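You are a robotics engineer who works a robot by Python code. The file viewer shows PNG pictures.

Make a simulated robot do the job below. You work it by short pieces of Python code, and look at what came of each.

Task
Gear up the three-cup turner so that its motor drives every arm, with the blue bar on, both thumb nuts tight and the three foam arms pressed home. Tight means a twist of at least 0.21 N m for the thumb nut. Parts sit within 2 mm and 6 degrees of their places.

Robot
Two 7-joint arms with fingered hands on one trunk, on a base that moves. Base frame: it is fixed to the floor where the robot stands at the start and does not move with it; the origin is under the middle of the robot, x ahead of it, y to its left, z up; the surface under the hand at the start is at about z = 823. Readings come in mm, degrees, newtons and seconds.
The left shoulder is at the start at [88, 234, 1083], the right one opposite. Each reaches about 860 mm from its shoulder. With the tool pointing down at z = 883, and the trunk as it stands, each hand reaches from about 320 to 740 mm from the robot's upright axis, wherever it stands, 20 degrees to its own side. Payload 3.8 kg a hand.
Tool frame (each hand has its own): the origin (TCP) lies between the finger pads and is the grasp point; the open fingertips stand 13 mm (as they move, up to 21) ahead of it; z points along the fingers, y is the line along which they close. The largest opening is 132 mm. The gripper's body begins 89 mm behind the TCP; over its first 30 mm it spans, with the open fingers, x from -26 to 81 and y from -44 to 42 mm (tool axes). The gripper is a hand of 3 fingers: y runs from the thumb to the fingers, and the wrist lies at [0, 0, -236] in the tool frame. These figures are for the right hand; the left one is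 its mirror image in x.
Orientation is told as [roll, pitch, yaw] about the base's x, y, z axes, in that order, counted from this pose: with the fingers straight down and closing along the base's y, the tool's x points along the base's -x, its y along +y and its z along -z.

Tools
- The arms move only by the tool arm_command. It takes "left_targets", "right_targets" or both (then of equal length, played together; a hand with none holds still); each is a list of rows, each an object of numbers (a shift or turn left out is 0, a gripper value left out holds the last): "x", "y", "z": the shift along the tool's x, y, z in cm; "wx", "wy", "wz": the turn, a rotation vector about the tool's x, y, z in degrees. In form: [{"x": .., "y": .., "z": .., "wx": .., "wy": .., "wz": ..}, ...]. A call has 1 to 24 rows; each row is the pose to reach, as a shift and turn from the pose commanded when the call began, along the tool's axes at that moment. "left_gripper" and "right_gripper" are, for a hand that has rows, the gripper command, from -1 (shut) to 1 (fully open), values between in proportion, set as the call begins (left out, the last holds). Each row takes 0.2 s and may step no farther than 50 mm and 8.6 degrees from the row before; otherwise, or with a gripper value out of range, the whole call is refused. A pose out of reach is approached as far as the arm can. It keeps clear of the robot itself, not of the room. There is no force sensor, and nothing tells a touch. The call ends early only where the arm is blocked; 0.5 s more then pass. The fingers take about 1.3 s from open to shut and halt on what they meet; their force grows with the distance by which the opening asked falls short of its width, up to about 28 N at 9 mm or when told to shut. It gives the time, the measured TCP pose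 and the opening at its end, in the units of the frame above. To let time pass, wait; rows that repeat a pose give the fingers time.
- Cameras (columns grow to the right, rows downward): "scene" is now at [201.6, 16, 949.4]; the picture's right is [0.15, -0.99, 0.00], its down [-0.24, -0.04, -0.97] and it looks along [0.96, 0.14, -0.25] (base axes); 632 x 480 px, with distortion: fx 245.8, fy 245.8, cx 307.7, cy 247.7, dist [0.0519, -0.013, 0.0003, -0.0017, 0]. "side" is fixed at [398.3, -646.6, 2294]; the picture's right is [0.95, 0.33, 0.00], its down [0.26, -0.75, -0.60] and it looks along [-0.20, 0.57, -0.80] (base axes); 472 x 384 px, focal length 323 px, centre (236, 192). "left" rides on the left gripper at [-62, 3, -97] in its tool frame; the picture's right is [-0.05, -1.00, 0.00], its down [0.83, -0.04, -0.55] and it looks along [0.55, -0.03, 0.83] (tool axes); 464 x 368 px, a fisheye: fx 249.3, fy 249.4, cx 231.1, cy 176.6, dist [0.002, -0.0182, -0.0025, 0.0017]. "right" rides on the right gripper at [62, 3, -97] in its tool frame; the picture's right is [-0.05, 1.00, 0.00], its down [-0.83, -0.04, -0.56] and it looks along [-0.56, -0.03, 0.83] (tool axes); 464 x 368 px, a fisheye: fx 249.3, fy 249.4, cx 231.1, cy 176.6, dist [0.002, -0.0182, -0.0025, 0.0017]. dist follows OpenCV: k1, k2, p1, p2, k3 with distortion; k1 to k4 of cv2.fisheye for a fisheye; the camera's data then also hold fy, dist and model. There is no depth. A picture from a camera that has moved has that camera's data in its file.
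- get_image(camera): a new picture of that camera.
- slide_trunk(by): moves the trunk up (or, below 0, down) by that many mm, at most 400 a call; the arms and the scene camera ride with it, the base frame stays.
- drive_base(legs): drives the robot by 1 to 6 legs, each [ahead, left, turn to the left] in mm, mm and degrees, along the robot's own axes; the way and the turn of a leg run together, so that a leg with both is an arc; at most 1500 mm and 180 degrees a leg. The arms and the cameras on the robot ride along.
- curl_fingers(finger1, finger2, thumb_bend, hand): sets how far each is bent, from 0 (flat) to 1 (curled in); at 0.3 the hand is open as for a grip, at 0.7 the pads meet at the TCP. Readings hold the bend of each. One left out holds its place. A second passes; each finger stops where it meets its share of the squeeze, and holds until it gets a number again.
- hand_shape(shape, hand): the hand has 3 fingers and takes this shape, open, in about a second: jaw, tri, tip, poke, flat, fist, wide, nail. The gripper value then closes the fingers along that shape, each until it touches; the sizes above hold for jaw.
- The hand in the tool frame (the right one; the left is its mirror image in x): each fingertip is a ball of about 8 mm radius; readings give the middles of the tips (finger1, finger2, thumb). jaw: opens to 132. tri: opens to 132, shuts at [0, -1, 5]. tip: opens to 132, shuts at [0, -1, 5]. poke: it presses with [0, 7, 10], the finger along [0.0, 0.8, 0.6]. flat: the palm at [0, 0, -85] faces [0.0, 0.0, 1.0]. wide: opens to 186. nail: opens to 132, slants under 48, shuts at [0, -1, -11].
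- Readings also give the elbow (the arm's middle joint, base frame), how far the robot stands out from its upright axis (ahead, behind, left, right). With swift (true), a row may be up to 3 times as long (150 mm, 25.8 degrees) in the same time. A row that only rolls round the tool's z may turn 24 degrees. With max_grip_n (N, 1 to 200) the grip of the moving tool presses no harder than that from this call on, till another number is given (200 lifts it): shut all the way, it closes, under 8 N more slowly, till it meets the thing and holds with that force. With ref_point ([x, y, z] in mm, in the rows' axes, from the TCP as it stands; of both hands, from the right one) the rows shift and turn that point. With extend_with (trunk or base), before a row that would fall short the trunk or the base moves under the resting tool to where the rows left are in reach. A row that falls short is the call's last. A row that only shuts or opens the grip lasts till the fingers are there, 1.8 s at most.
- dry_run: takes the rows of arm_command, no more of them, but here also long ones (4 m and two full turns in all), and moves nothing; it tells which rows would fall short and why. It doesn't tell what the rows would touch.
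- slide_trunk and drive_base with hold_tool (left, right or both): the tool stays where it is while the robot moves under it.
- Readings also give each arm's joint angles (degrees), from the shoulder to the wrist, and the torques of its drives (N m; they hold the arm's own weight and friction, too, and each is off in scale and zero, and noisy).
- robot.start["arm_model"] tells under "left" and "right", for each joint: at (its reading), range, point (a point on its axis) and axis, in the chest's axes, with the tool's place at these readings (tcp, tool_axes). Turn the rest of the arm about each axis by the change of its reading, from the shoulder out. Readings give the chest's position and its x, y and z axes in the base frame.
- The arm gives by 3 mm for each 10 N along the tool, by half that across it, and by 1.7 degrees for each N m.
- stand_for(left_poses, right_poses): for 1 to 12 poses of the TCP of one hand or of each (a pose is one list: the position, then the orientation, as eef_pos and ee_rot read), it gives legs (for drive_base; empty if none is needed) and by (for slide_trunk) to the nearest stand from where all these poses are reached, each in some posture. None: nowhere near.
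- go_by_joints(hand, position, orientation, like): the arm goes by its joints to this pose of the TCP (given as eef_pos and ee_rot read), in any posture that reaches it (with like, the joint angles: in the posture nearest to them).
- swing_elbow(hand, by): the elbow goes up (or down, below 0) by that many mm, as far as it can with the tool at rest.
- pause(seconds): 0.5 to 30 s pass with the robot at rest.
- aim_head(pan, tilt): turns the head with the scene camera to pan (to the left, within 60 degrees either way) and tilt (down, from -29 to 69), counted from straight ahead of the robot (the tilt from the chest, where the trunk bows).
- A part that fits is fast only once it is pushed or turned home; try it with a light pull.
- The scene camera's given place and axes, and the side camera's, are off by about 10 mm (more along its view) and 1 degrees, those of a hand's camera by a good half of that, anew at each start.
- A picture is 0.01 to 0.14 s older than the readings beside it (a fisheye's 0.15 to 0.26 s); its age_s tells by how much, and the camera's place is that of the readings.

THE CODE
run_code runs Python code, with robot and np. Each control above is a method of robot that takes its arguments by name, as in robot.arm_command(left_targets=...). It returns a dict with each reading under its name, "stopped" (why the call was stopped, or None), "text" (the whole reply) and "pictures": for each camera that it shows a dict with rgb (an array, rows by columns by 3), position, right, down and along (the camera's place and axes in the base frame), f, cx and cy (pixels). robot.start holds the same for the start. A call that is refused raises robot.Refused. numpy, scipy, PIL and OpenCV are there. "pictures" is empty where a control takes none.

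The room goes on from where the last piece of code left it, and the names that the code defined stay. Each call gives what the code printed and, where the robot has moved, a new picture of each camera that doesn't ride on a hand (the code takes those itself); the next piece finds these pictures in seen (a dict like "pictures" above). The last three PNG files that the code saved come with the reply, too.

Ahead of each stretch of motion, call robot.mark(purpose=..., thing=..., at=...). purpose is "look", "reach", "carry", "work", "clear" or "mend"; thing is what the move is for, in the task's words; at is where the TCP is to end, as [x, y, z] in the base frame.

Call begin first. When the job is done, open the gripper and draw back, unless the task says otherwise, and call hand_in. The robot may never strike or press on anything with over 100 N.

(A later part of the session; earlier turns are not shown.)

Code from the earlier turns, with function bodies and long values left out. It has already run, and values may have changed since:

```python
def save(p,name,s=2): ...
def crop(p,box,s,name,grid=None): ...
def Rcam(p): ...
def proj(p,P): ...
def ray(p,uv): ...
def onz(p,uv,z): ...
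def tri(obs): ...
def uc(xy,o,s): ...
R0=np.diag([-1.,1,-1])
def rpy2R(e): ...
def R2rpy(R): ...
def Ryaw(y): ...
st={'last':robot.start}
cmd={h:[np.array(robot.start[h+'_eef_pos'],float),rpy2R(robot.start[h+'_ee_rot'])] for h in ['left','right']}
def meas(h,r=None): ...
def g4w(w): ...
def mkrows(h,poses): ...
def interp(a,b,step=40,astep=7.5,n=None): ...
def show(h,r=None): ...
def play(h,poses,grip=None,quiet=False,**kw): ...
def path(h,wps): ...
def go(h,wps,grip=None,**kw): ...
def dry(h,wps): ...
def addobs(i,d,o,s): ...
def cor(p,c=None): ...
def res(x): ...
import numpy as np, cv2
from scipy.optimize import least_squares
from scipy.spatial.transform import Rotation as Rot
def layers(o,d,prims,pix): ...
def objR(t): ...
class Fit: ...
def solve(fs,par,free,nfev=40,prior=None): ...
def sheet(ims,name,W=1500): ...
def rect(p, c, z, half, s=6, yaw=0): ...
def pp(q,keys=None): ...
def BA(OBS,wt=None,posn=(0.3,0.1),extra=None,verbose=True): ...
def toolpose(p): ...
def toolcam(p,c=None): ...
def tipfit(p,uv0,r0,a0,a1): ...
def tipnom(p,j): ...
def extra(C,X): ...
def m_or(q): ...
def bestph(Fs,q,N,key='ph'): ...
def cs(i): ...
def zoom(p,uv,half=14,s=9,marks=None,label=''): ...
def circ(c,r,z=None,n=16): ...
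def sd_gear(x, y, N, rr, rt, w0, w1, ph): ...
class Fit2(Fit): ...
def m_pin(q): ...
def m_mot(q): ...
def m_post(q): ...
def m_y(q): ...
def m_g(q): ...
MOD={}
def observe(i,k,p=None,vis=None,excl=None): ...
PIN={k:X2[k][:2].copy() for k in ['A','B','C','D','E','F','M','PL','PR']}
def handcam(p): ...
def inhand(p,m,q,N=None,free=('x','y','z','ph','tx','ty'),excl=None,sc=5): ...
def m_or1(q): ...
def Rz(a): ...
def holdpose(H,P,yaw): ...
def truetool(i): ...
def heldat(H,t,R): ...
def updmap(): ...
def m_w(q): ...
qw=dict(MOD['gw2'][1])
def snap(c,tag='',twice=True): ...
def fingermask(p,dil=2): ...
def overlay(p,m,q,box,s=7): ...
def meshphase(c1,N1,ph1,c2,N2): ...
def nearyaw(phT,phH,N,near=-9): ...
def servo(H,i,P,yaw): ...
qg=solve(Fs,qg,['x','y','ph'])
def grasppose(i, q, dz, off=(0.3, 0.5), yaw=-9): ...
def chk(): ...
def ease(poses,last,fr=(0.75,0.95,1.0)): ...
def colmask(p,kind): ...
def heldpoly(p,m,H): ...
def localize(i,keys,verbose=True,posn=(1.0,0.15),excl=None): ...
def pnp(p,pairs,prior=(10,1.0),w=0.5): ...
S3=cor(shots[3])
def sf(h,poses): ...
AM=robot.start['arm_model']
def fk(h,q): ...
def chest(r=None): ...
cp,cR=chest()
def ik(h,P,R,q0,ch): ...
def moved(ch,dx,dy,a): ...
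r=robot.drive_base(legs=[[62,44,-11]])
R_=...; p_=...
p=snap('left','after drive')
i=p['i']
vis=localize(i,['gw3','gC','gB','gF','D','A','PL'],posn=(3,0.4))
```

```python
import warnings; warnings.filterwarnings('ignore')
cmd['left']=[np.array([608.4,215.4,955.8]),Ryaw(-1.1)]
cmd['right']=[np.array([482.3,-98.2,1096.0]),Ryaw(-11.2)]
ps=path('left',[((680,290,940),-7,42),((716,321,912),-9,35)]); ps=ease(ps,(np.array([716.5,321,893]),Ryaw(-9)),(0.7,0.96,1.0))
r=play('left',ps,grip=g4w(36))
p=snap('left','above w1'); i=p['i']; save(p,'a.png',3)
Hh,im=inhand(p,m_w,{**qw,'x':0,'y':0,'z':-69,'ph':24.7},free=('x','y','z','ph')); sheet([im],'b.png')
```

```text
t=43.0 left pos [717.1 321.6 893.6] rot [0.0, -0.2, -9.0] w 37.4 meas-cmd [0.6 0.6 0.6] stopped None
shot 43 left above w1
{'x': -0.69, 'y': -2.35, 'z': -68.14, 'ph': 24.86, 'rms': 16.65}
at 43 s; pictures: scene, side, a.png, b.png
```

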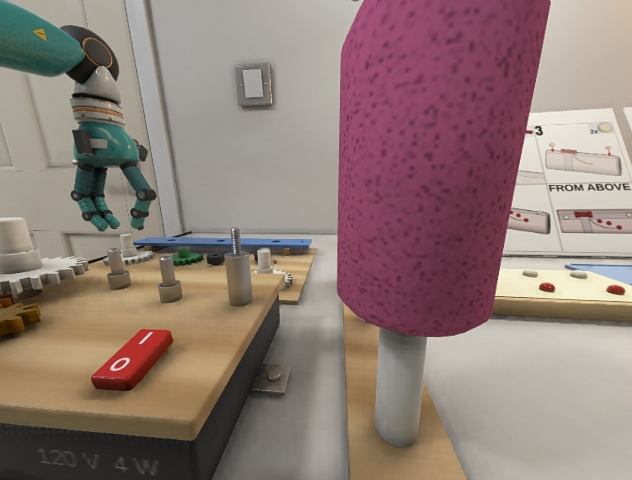

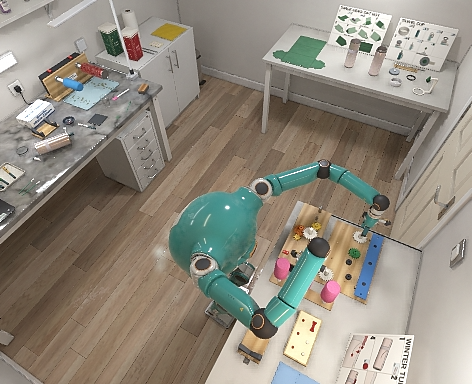

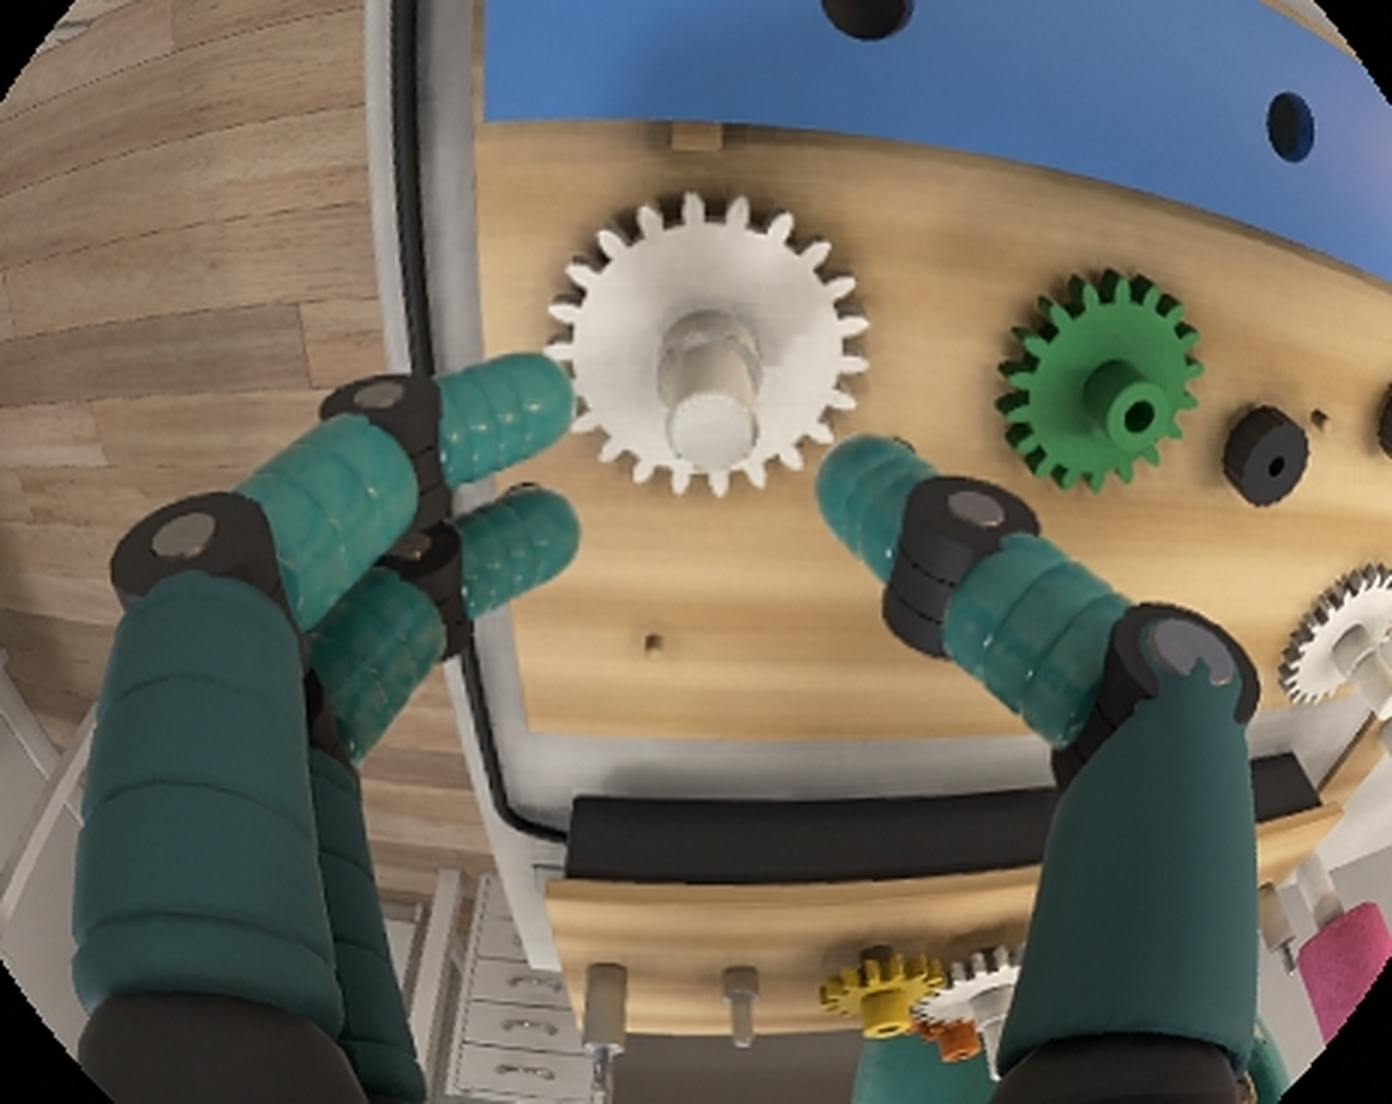

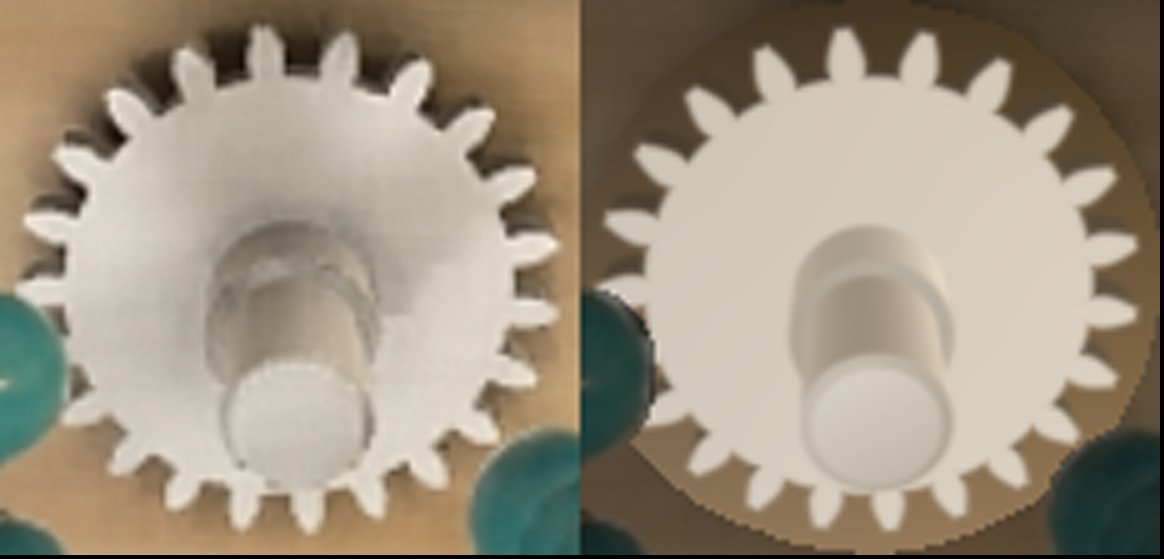

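```python
def descend(h,Hh,tgt,fr=(0.35,0.7,0.92,0.99,1.0),grip=None):
    c,Rc=cmd[h]; d=Rc@R0@(np.array([Hh['x'],Hh['y'],Hh['z']])-np.array(tgt))
    ps=[(c+d*[min(1,f*2.2),min(1,f*2.2),f],Rc) for f in fr]
    return play(h,ps,grip=grip)
r=descend('left',Hh,(0.4,0.8,-23.2))
p=snap('left','at w1'); Hh,im=inhand(p,m_w,{**Hh,'x':0.4,'y':0.8,'z':-23.3},free=('x','y','z','ph'))
```

```text
t=44.1 left pos [715.6 318.7 848.3] rot [0.0, -0.2, -9.0] w 37.4 meas-cmd [0.67 0.64 0.24] stopped None
shot 44 left at w1
{'x': 0.01, 'y': 0.61, 'z': -24.1, 'ph': 24.79, 'rms': 15.11}
at 44 s; pictures: scene, side
```

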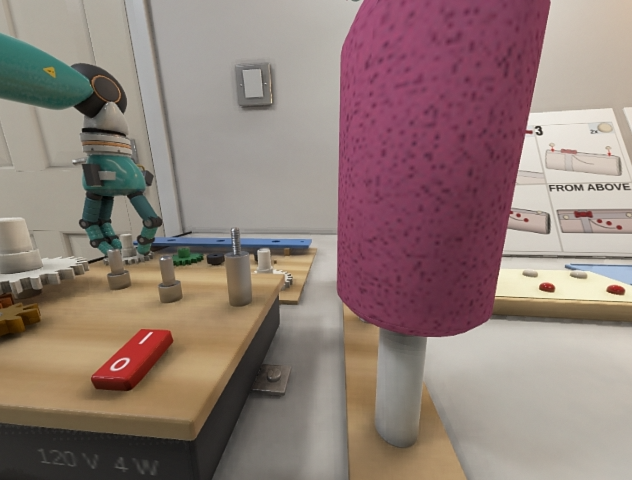

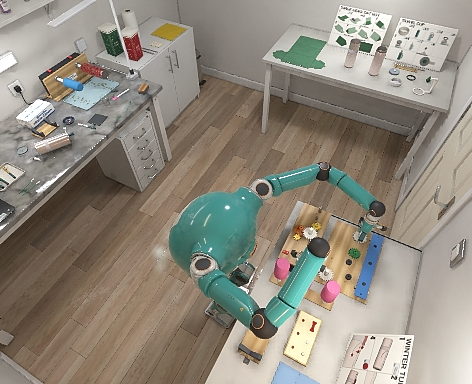

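```python
g,Rg=cmd['left']; g=g+[-0.2,0,-0.5]
r=play('left',[(g,Rg)],grip=-1,max_grip_n=18); print(r['left_fingertips'])
p=snap('left','gripped w1'); H,im=inhand(p,m_w,Hh); save(p,'a.png',2)
```

```text
t=45.8 left pos [715.6 318.7 848.4] rot [0.0, -0.3, -8.9] w 14.7 meas-cmd [0.87 0.64 0.84] stopped None
[[-11.9, 13.2, 5.2], [12.6, 13.3, 4.2], [0.0, -13.9, 3.8]]
shot 45 left gripped w1
{'x': 0.05, 'y': 1.87, 'z': -23.51, 'ph': 23.4, 'rms': 14.59, 'tx': 0.01, 'ty': 0.13}
at 46 s; pictures: scene, side, a.png
```

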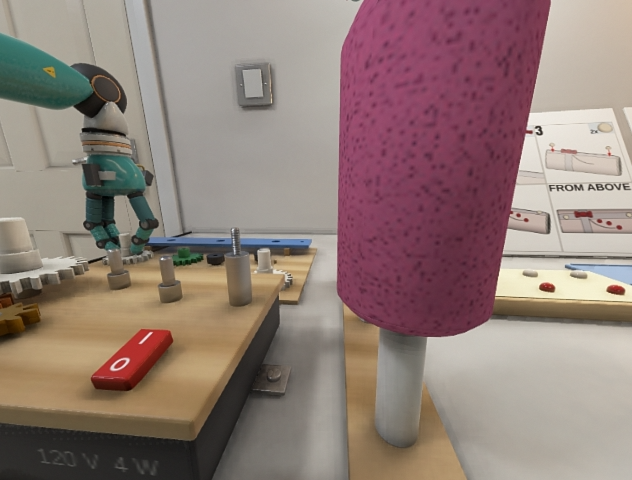

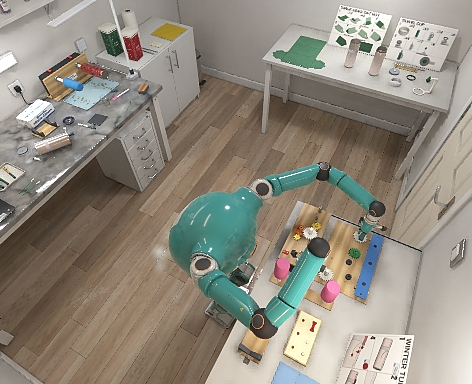

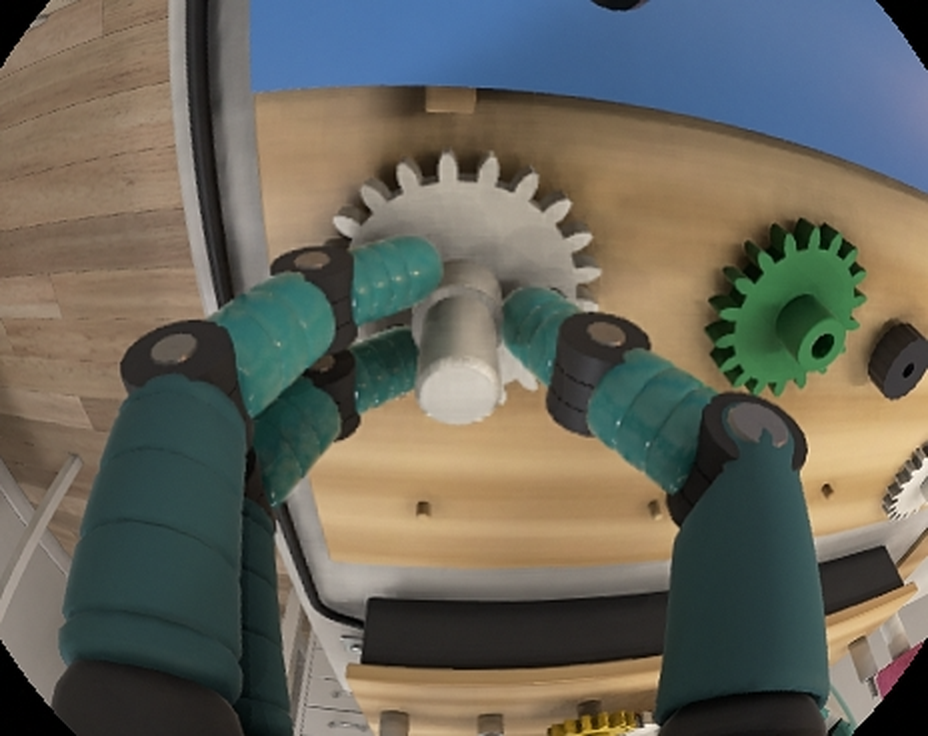

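```python
PIN['B']=np.array([490.95,277.4]); T=PIN['A']+[0.3,0]
phT=meshphase(PIN['B'],14,MOD['gB'][1]['ph'],T,22); yw=nearyaw(phT,H['ph'],22,near=-4); print(phT,yw)
robot.mark(purpose='carry',thing='white gear',at=[484,330,904])
off=np.array([-1.8,-1.2,0])
a=holdpose(H,[T[0],T[1],918],yw); b=holdpose(H,[*T,904.5],yw)
ps=path('left',[(g+[0,0,10],Rg,10),(g+[0,0,40],Rg,30),((680,321,925),-9),((600,325,946),yw),(a[0]+off+[14,0,4],a[1],38),(a[0]+off,a[1],25)])
ps=ease(ps,(b[0]+off,b[1]),(0.65,0.95,1.0)); print(len(ps))
r=play('left',ps); print(r['left_fingertips'])
p=snap('left','over A'); i=p['i']; save(p,'a.png',3)
H,im=inhand(p,m_w,H); ex=[heldpoly(p,m_w,H)]; vis=localize(i,['PL','gB','gC','D','gF'],excl=ex,posn=(1.5,0.2)); print(heldat(H,*truetool(i)),T)
q=MOD['gB'][1]; F=Fit2(cs(i),m_y,q,excl=ex); q=solve(F,q,['x','y','ph']); pp(q,['x','y','ph','rms'])
sheet(vis+[im],'b.png',1700)
```

```text
9.324688896164059 2.288068673088283
14
t=48.9 left pos [482.5 328.5 928.1] rot [0.3, -0.3, 2.5] w 13.5 meas-cmd [-0.32  0.21  0.09] stopped None
[[-11.7, 12.5, 4.3], [12.6, 13.3, 4.2], [0.0, -13.9, 3.8]]
shot 46 left over A
{'x': 0.4, 'y': 2.41, 'z': -22.73, 'ph': 20.75, 'rms': 17.61, 'tx': -2.26, 'ty': -1.72}
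D [-0.55 -0.32 -0.9  -0.16 -0.06  0.42] res {'PL': [0.0, -0.7], 'gB': [-0.2, 0.4], 'gC': [-0.0, 0.4], 'D': [-0.0, -0.9], 'gF': [0.1, 0.3]}
(array([483.59, 332.03, 905.86]), array([-2.19, -1.88,  2.11])) [484.65 331.35]
{'x': 491.18, 'y': 277.38, 'ph': 14.96, 'rms': 27.68}
at 49 s; pictures: scene, side, a.png, b.png
```

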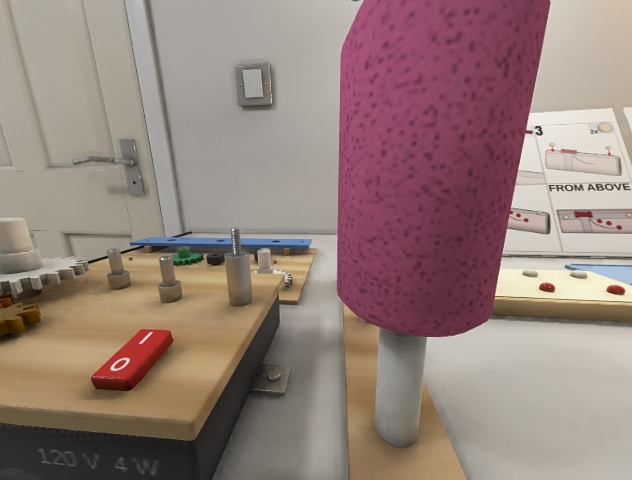

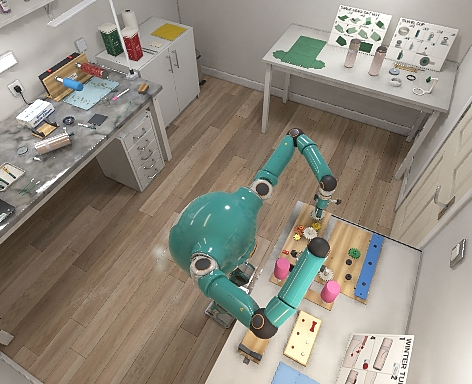

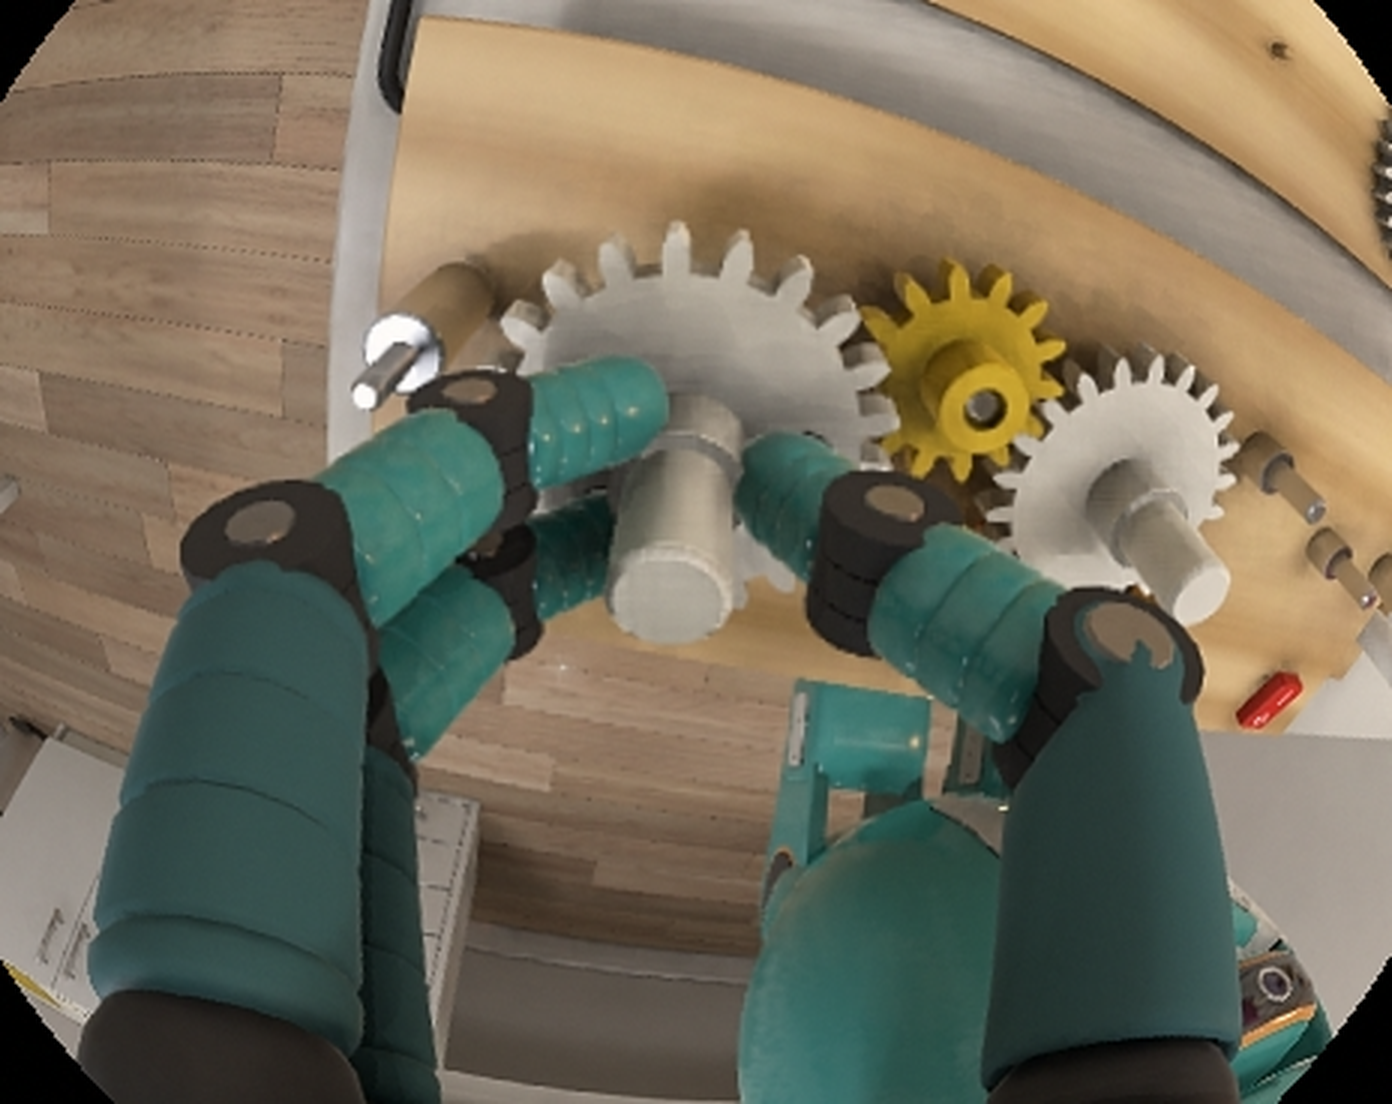

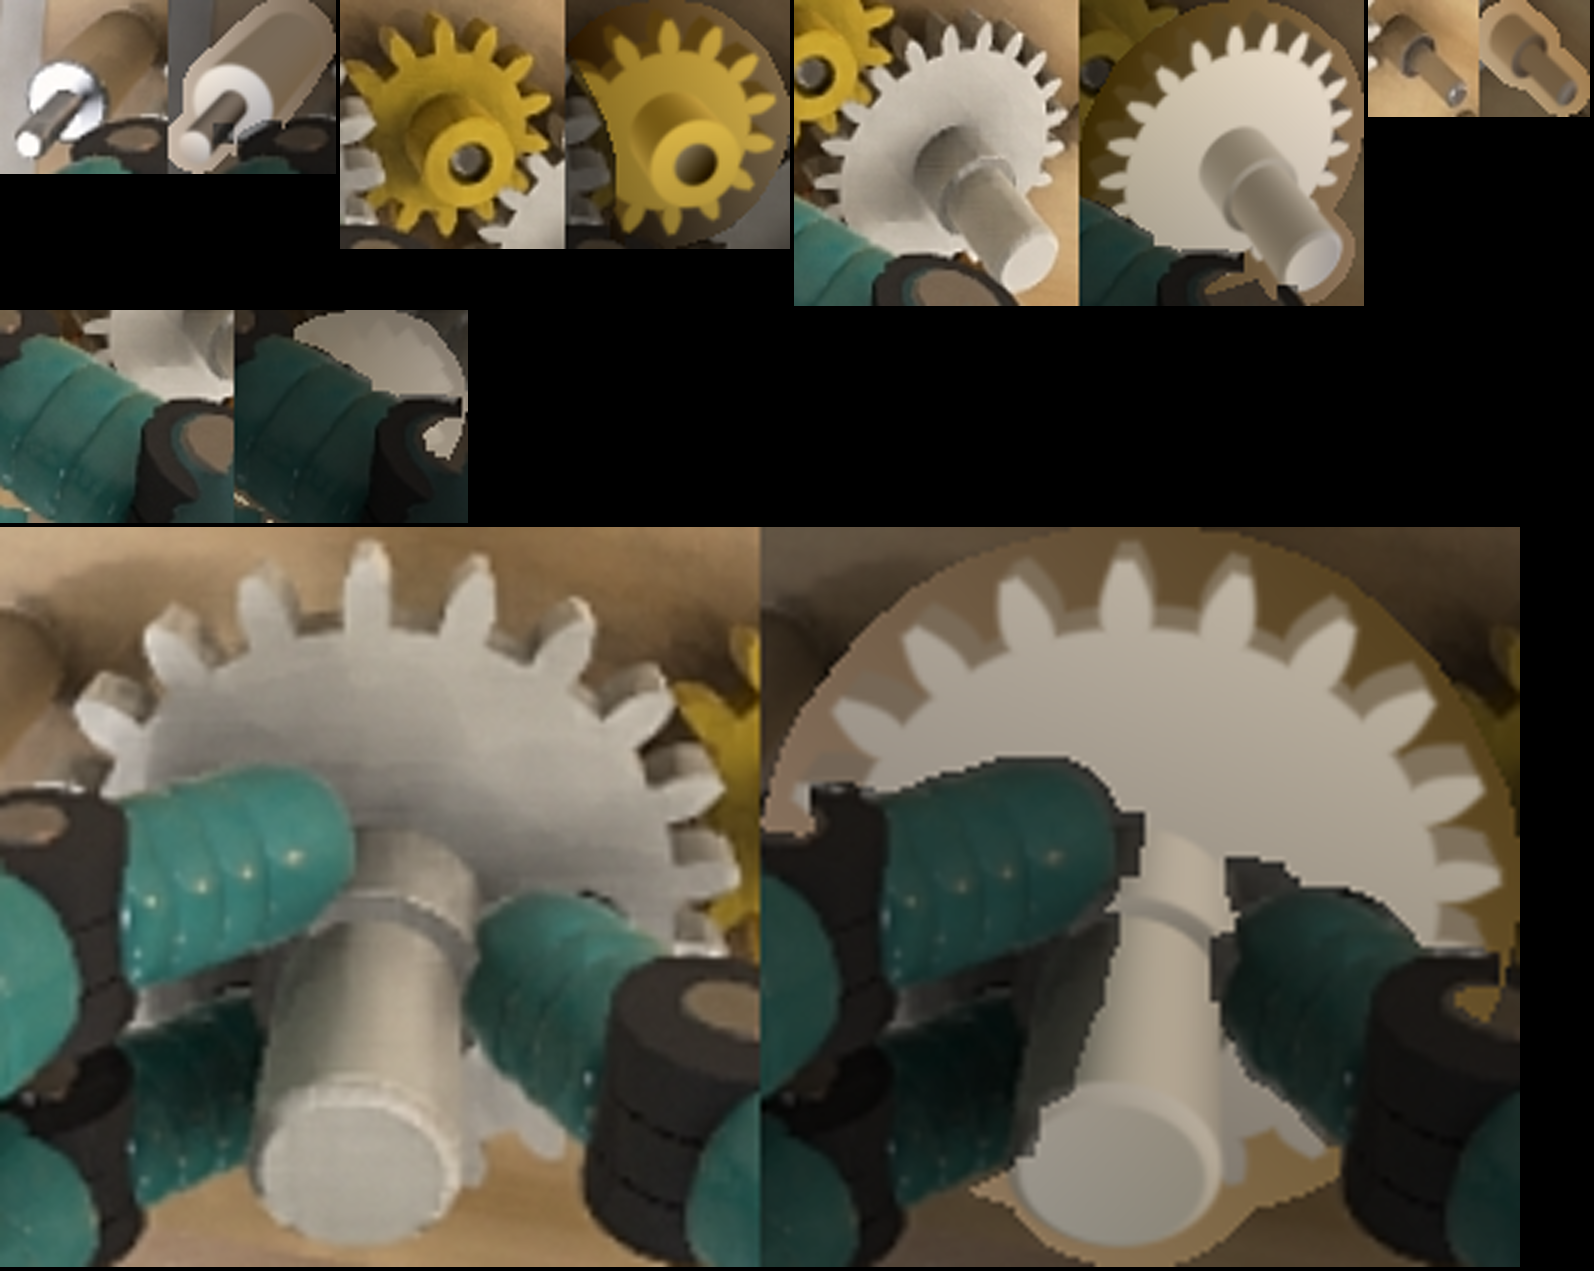

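```python
phT=meshphase(PIN['B'],14,15.1,T,22); yw=nearyaw(phT,H['ph'],22,near=2); print(phT,yw)
i0=i
poses=[servo(H,i0,[484.5,331.3,z],yw) for z in (904,902,899,895,892,891)]
r=play('left',poses); print(r['left_joint torques'],r['left_fingertips'])
p=snap('left','on A'); i=p['i']; save(p,'a.png',2)
H,im=inhand(p,m_w,H); vis=localize(i,['PL','gB','gC','D'],excl=ex,posn=(1.5,0.2)); print(heldat(H,*truetool(i)),T)
```

```text
9.478340351646192 5.087178297408009
t=50.3 left pos [485.8 327.7 913.4] rot [2.5, 1.8, 5.4] w 13.5 meas-cmd [1.13 0.96 0.36] stopped None
[5.69, 7.49, 4.12, -2.01, -0.37, 0.41, -0.02] [[-11.7, 12.5, 4.3], [12.6, 13.3, 4.2], [0.0, -13.9, 3.8]]
shot 47 left on A
{'x': 0.34, 'y': 2.31, 'z': -22.87, 'ph': 20.56, 'rms': 16.3, 'tx': -2.48, 'ty': -1.72}
D [-1.7   0.82 -1.17 -0.06 -0.2   0.23] res {'PL': [-0.0, -0.4], 'gB': [-0.0, 0.6], 'gC': [0.0, 0.6], 'D': [-0.1, -1.0]}
(array([485.06, 331.51, 891.84]), array([0.11, 0.01, 5.04])) [484.65 331.35]
at 50 s; pictures: scene, side, a.png
```

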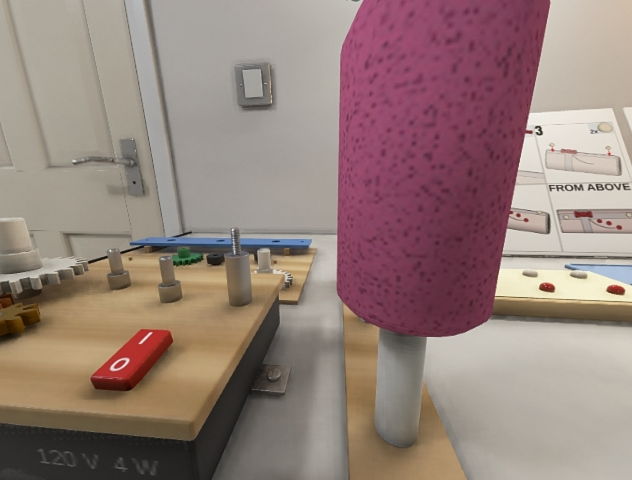

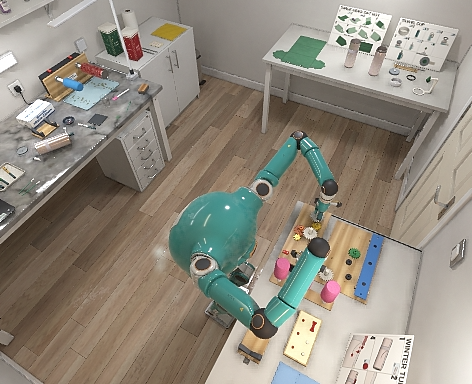

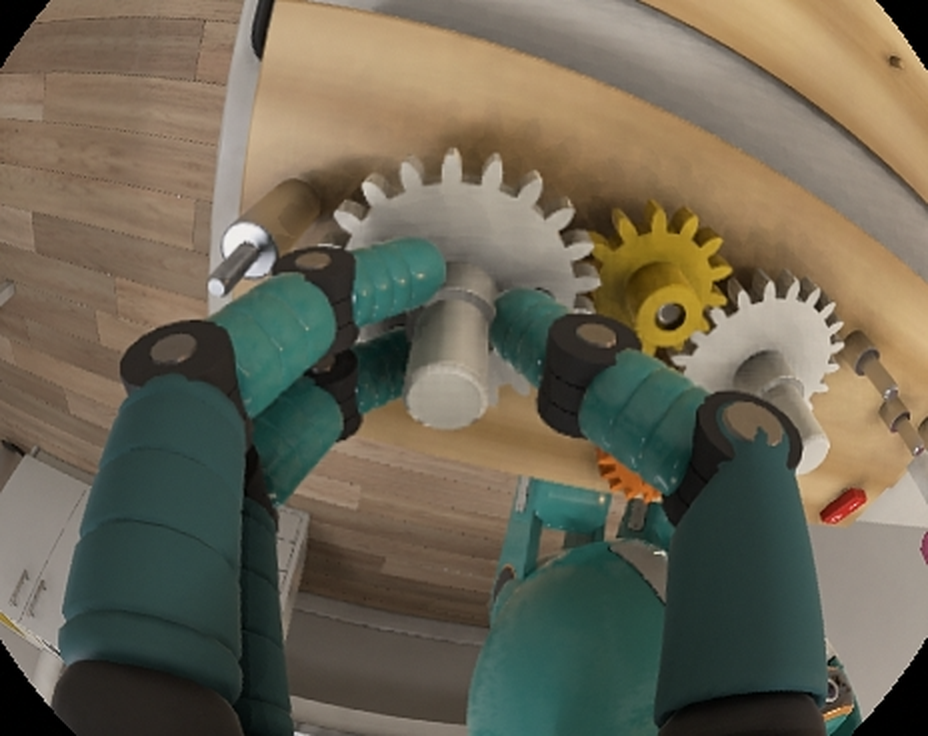

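```python
c1,Rc=cmd['left']; c1=c1+[-0.2,0,0]
r=play('left',[(c1+[0,0,-4],Rc),(c1+[0,0,-8],Rc),(c1+[0,0,-11.3],Rc),(c1+[0,0,-11.9],Rc)]); print(r['left_joint torques'])
p=snap('left','seated A'); i=p['i']; save(p,'a.png',2)
H,im=inhand(p,m_w,H); vis=localize(i,['PL','gB','gC'],excl=ex,posn=(1.5,0.2)); print(heldat(H,*truetool(i)),T)
```

```text
t=51.2 left pos [485.2 326.3 904. ] rot [2.5, 1.5, 5.4] w 13.6 meas-cmd [ 0.73 -0.44  2.86] stopped None
[4.46, 7.19, 3.24, -2.19, -0.45, 0.34, 0.0]
shot 48 left seated A
{'x': 0.25, 'y': 2.4, 'z': -22.44, 'ph': 20.53, 'rms': 16.24, 'tx': -2.0, 'ty': -1.51}
D [-1.34 -0.65  0.18 -0.01 -0.09  0.45] res {'PL': [0.0, -0.2], 'gB': [-0.1, 0.2], 'gC': [-0.0, 0.0]}
(array([485.18, 331.75, 880.82]), array([0.36, 0.06, 4.84])) [484.65 331.35]
at 51 s; pictures: scene, side, a.png
```

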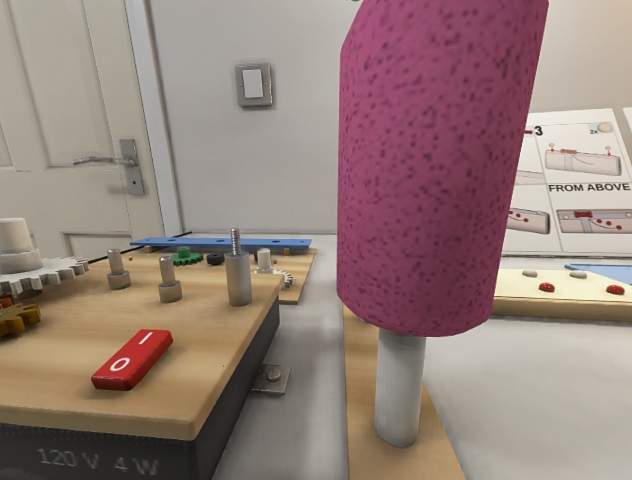

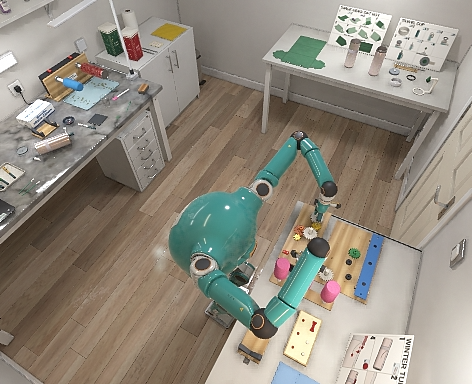

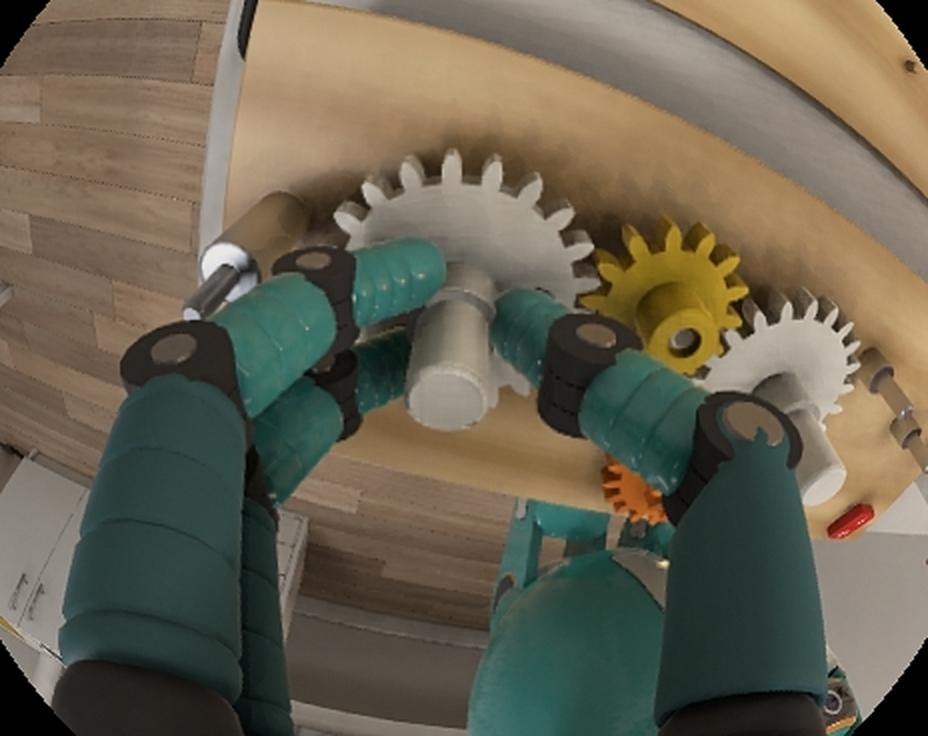

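```python
robot.mark(purpose='clear',thing='white gear',at=[490,326,958])
c1,Rc=cmd['left']
r=play('left',[(c1+[0,0,2],Rc),(c1+[0,0,3.5],Rc),(c1+[0,0,6],Rc),(c1+[0,0,18],Rc),(c1+[0,1,40],Ryaw(3)),(c1+[3,0,55],Ryaw(0)),(c1+[5,-1,58],Ryaw(-1))],grip=g4w(27)); print(r['left_fingertips'])
p=snap('left','after A'); save(p,'a.png',2); iA=p['i']
robot.mark(purpose='reach',thing='green gear',at=[701,220,848])
ps=path('left',[((560,297,958),-4,42),((660,243,935),-9,42),((699.5,220.5,902),-9,35)]); ps=ease(ps,(np.array([700,220,885]),Ryaw(-9)),(0.7,0.96,1.0))
r=play('left',ps,grip=g4w(34))
p=snap('left','above green'); i=p['i']; save(p,'b.png',3)
Hh,im=inhand(p,m_g,{**qg,'x':0,'y':0,'z':-61,'ph':10.3,'h3':22.4},free=('x','y','z','ph'))
```

```text
t=53.1 left pos [489.5 324.7 960. ] rot [0.2, 0.2, -0.6] w 28.3 meas-cmd [ 0.03 -1.04  0.86] stopped None
[[-12.1, 20.4, 5.5], [12.5, 21.5, 5.3], [0.3, -22.3, 4.0]]
shot 49 left after A
t=55.4 left pos [701.1 221.3 886. ] rot [0.1, -0.1, -8.9] w 35.9 meas-cmd [1.1 1.3 1. ] stopped None
shot 50 left above green
{'x': -0.28, 'y': 0.37, 'z': -60.8, 'ph': 10.18, 'rms': 14.44}
at 55 s; pictures: scene, side, a.png, b.png
```

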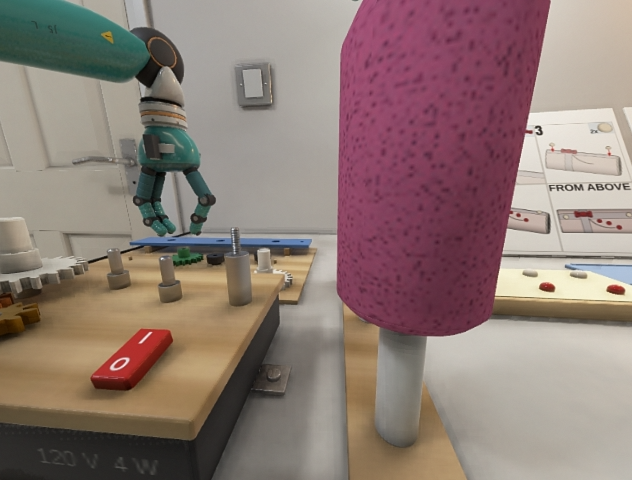

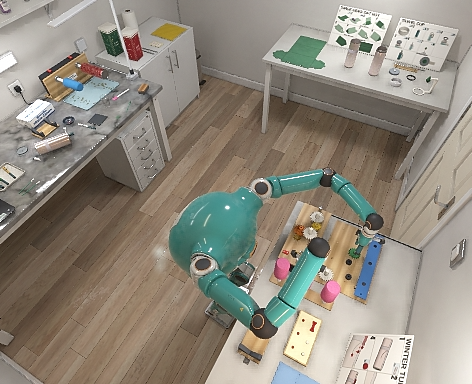

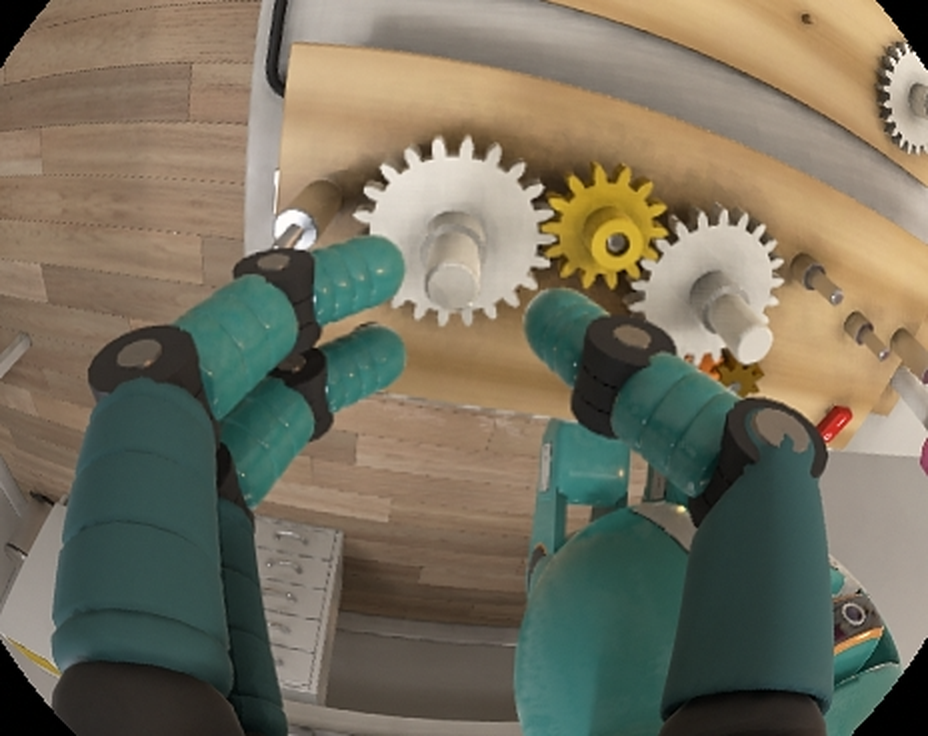

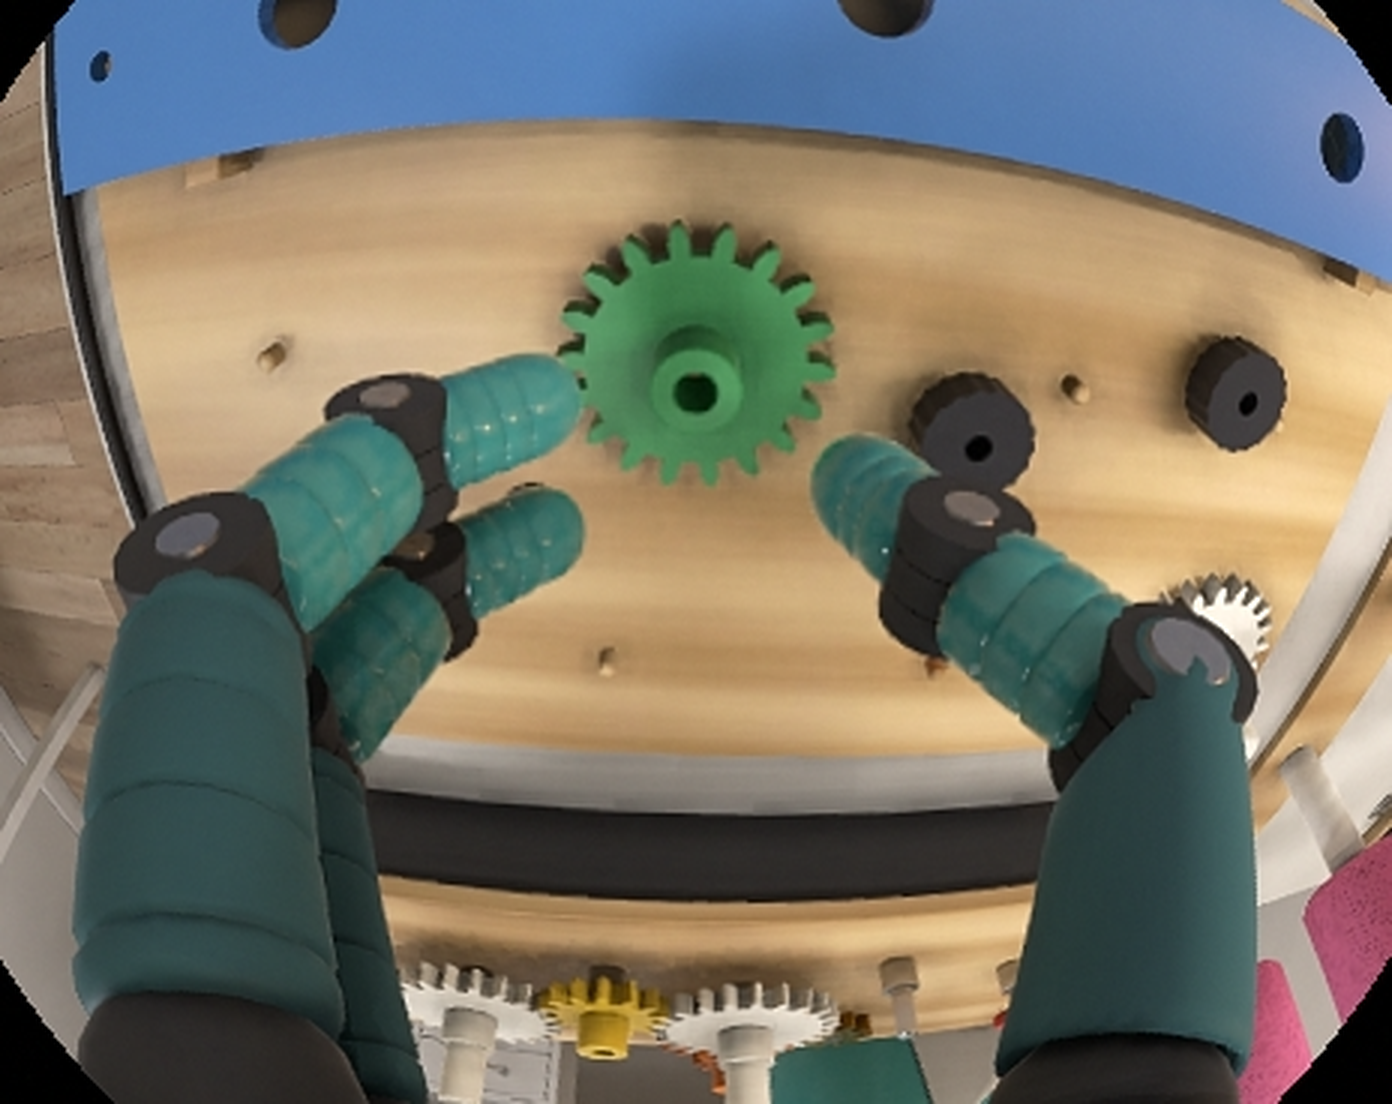

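```python
iG=i
qA={**qw,'x':484.9,'y':331.6,'z':880.4,'ph':9}; MOD['gA']=(m_w,qA,10)
vis=localize(iA,['gB','gC','D','E'],posn=(1.5,0.2))
for k in ('gA','gB','gC'):
    m,q,dz=MOD[k]; F=Fit2(cs(iA),m,q); qq=solve(F,q,['x','y','z','ph']); pp(qq,['x','y','z','ph','rms']); q['ph']=qq['ph']
r=descend('left',Hh,(0.4,0.8,-23.3))
p=snap('left','at green'); Hh,im=inhand(p,m_g,{**Hh,'x':0.4,'y':0.8,'z':-23.3},free=('x','y','z','ph'))
```

```text
D [-1.99  0.04  0.83  0.01 -0.19 -0.06] res {'gB': [-0.0, -0.1], 'gC': [-0.0, 0.3], 'D': [0.1, -0.1], 'E': [-0.2, -0.1]}
{'x': 484.38, 'y': 331.25, 'z': 881.29, 'ph': 10.87, 'rms': 19.95}
{'x': 490.78, 'y': 277.31, 'z': 880.31, 'ph': 15.44, 'rms': 39.39}
{'x': 468.93, 'y': 228.07, 'z': 881.08, 'ph': 6.55, 'rms': 24.88}
t=56.6 left pos [699.7 221.3 848.4] rot [0.1, -0.1, -8.9] w 35.9 meas-cmd [0.44 1.61 0.9 ] stopped None
shot 51 left at green
{'x': 0.43, 'y': 0.3, 'z': -24.32, 'ph': 10.12, 'rms': 10.21}
at 57 s; pictures: scene, side
```

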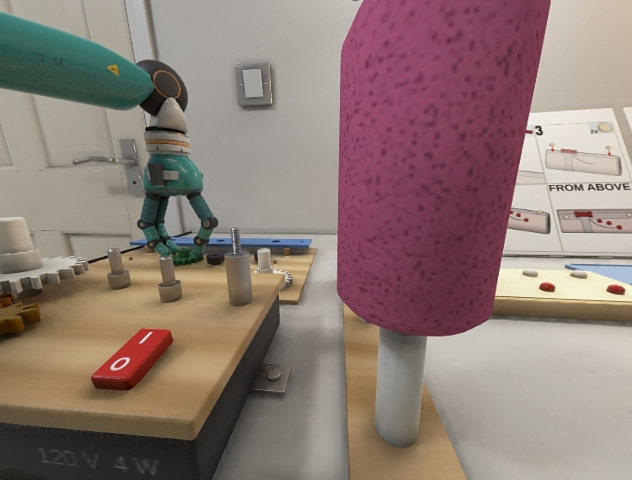

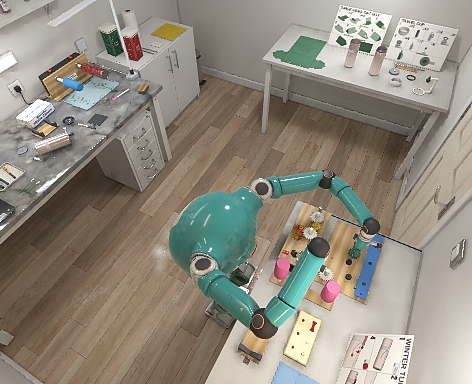

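```python
g,Rg=cmd['left']; g=g+[0,-0.2,-0.3]
r=play('left',[(g,Rg)],grip=-1,max_grip_n=18); print(r['left_fingertips'])
p=snap('left','gripped green'); H,im=inhand(p,m_g,Hh); save(p,'a.png',2)
ft=np.array(r['left_fingertips'])
if r['left_width']<14 and abs(ft[0,1]-ft[1,1])<4:
    T=PIN['D']+[0.2,0]
    phT=meshphase(PIN['C'],22,6.4,T,18); yw=nearyaw(phT,H['ph'],18,near=-20); print(phT,yw)
    robot.mark(purpose='carry',thing='green gear',at=[478,166,904])
    off=np.array([-1.6,-1.4,0])
    a=holdpose(H,[T[0],T[1],918],yw); b=holdpose(H,[*T,904.5],yw)
    ps=path('left',[(g+[0,0,10],Rg,10),(g+[0,0,40],Rg,30),((665,208,925),-10),((590,185,946),yw),(a[0]+off+[14,0,4],a[1],38),(a[0]+off,a[1],25)])
    ps=ease(ps,(b[0]+off,b[1]),(0.65,0.95,1.0)); print(len(ps))
    r=play('left',ps); print(r['left_fingertips'])
    p=snap('left','over D'); i=p['i']; save(p,'a.png',3)
    H,im=inhand(p,m_g,H); ex=[heldpoly(p,m_g,H)]; vis=localize(i,['E','PR','gC','gB','gw3'],excl=ex,posn=(1.5,0.2)); print(heldat(H,*truetool(i)),T)
    q=MOD['gC'][1]; F=Fit2(cs(i),m_w,q,excl=ex); q=solve(F,q,['x','y','ph']); pp(q,['x','y','ph','rms'])
    sheet(vis+[im],'b.png',1700)
```

```text
t=58.3 left pos [699.7 221.3 848.4] rot [0.1, -0.1, -8.9] w 10.3 meas-cmd [0.44 1.81 1.2 ] stopped None
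[[-12.1, 11.9, 4.9], [11.8, 9.0, 4.7], [0.0, -14.2, 3.1]]
shot 52 left gripped green
{'x': 0.98, 'y': 1.23, 'z': -23.68, 'ph': 11.63, 'rms': 12.65, 'tx': -0.14, 'ty': 0.13}
3.741540320377638 -27.885925951725
14
t=61.4 left pos [476.1 165.6 929.1] rot [0.4, -0.1, -27.6] w 9.8 meas-cmd [ 0.71 -0.28  0.92] stopped None
[[-12.3, 11.5, 4.7], [11.9, 8.0, 4.3], [-0.2, -13.4, 2.8]]
shot 53 left over D
{'x': 1.59, 'y': 1.95, 'z': -22.31, 'ph': 15.46, 'rms': 13.96, 'tx': -1.71, 'ty': 0.68}
skip gw3
skip gw3
D [-0.54  0.44  0.01 -0.02 -0.15 -0.03] res {'E': [0.1, -0.5], 'PR': [-0.2, 0.2], 'gC': [0.1, 0.4], 'gB': [-0.2, -0.1]}
(array([477.75, 168.34, 906.42]), array([ -1.31,   0.6 , -27.67])) [478.5  167.94]
{'x': 468.57, 'y': 227.65, 'ph': 6.34, 'rms': 29.79}
at 61 s; pictures: scene, side, a.png, b.png
```

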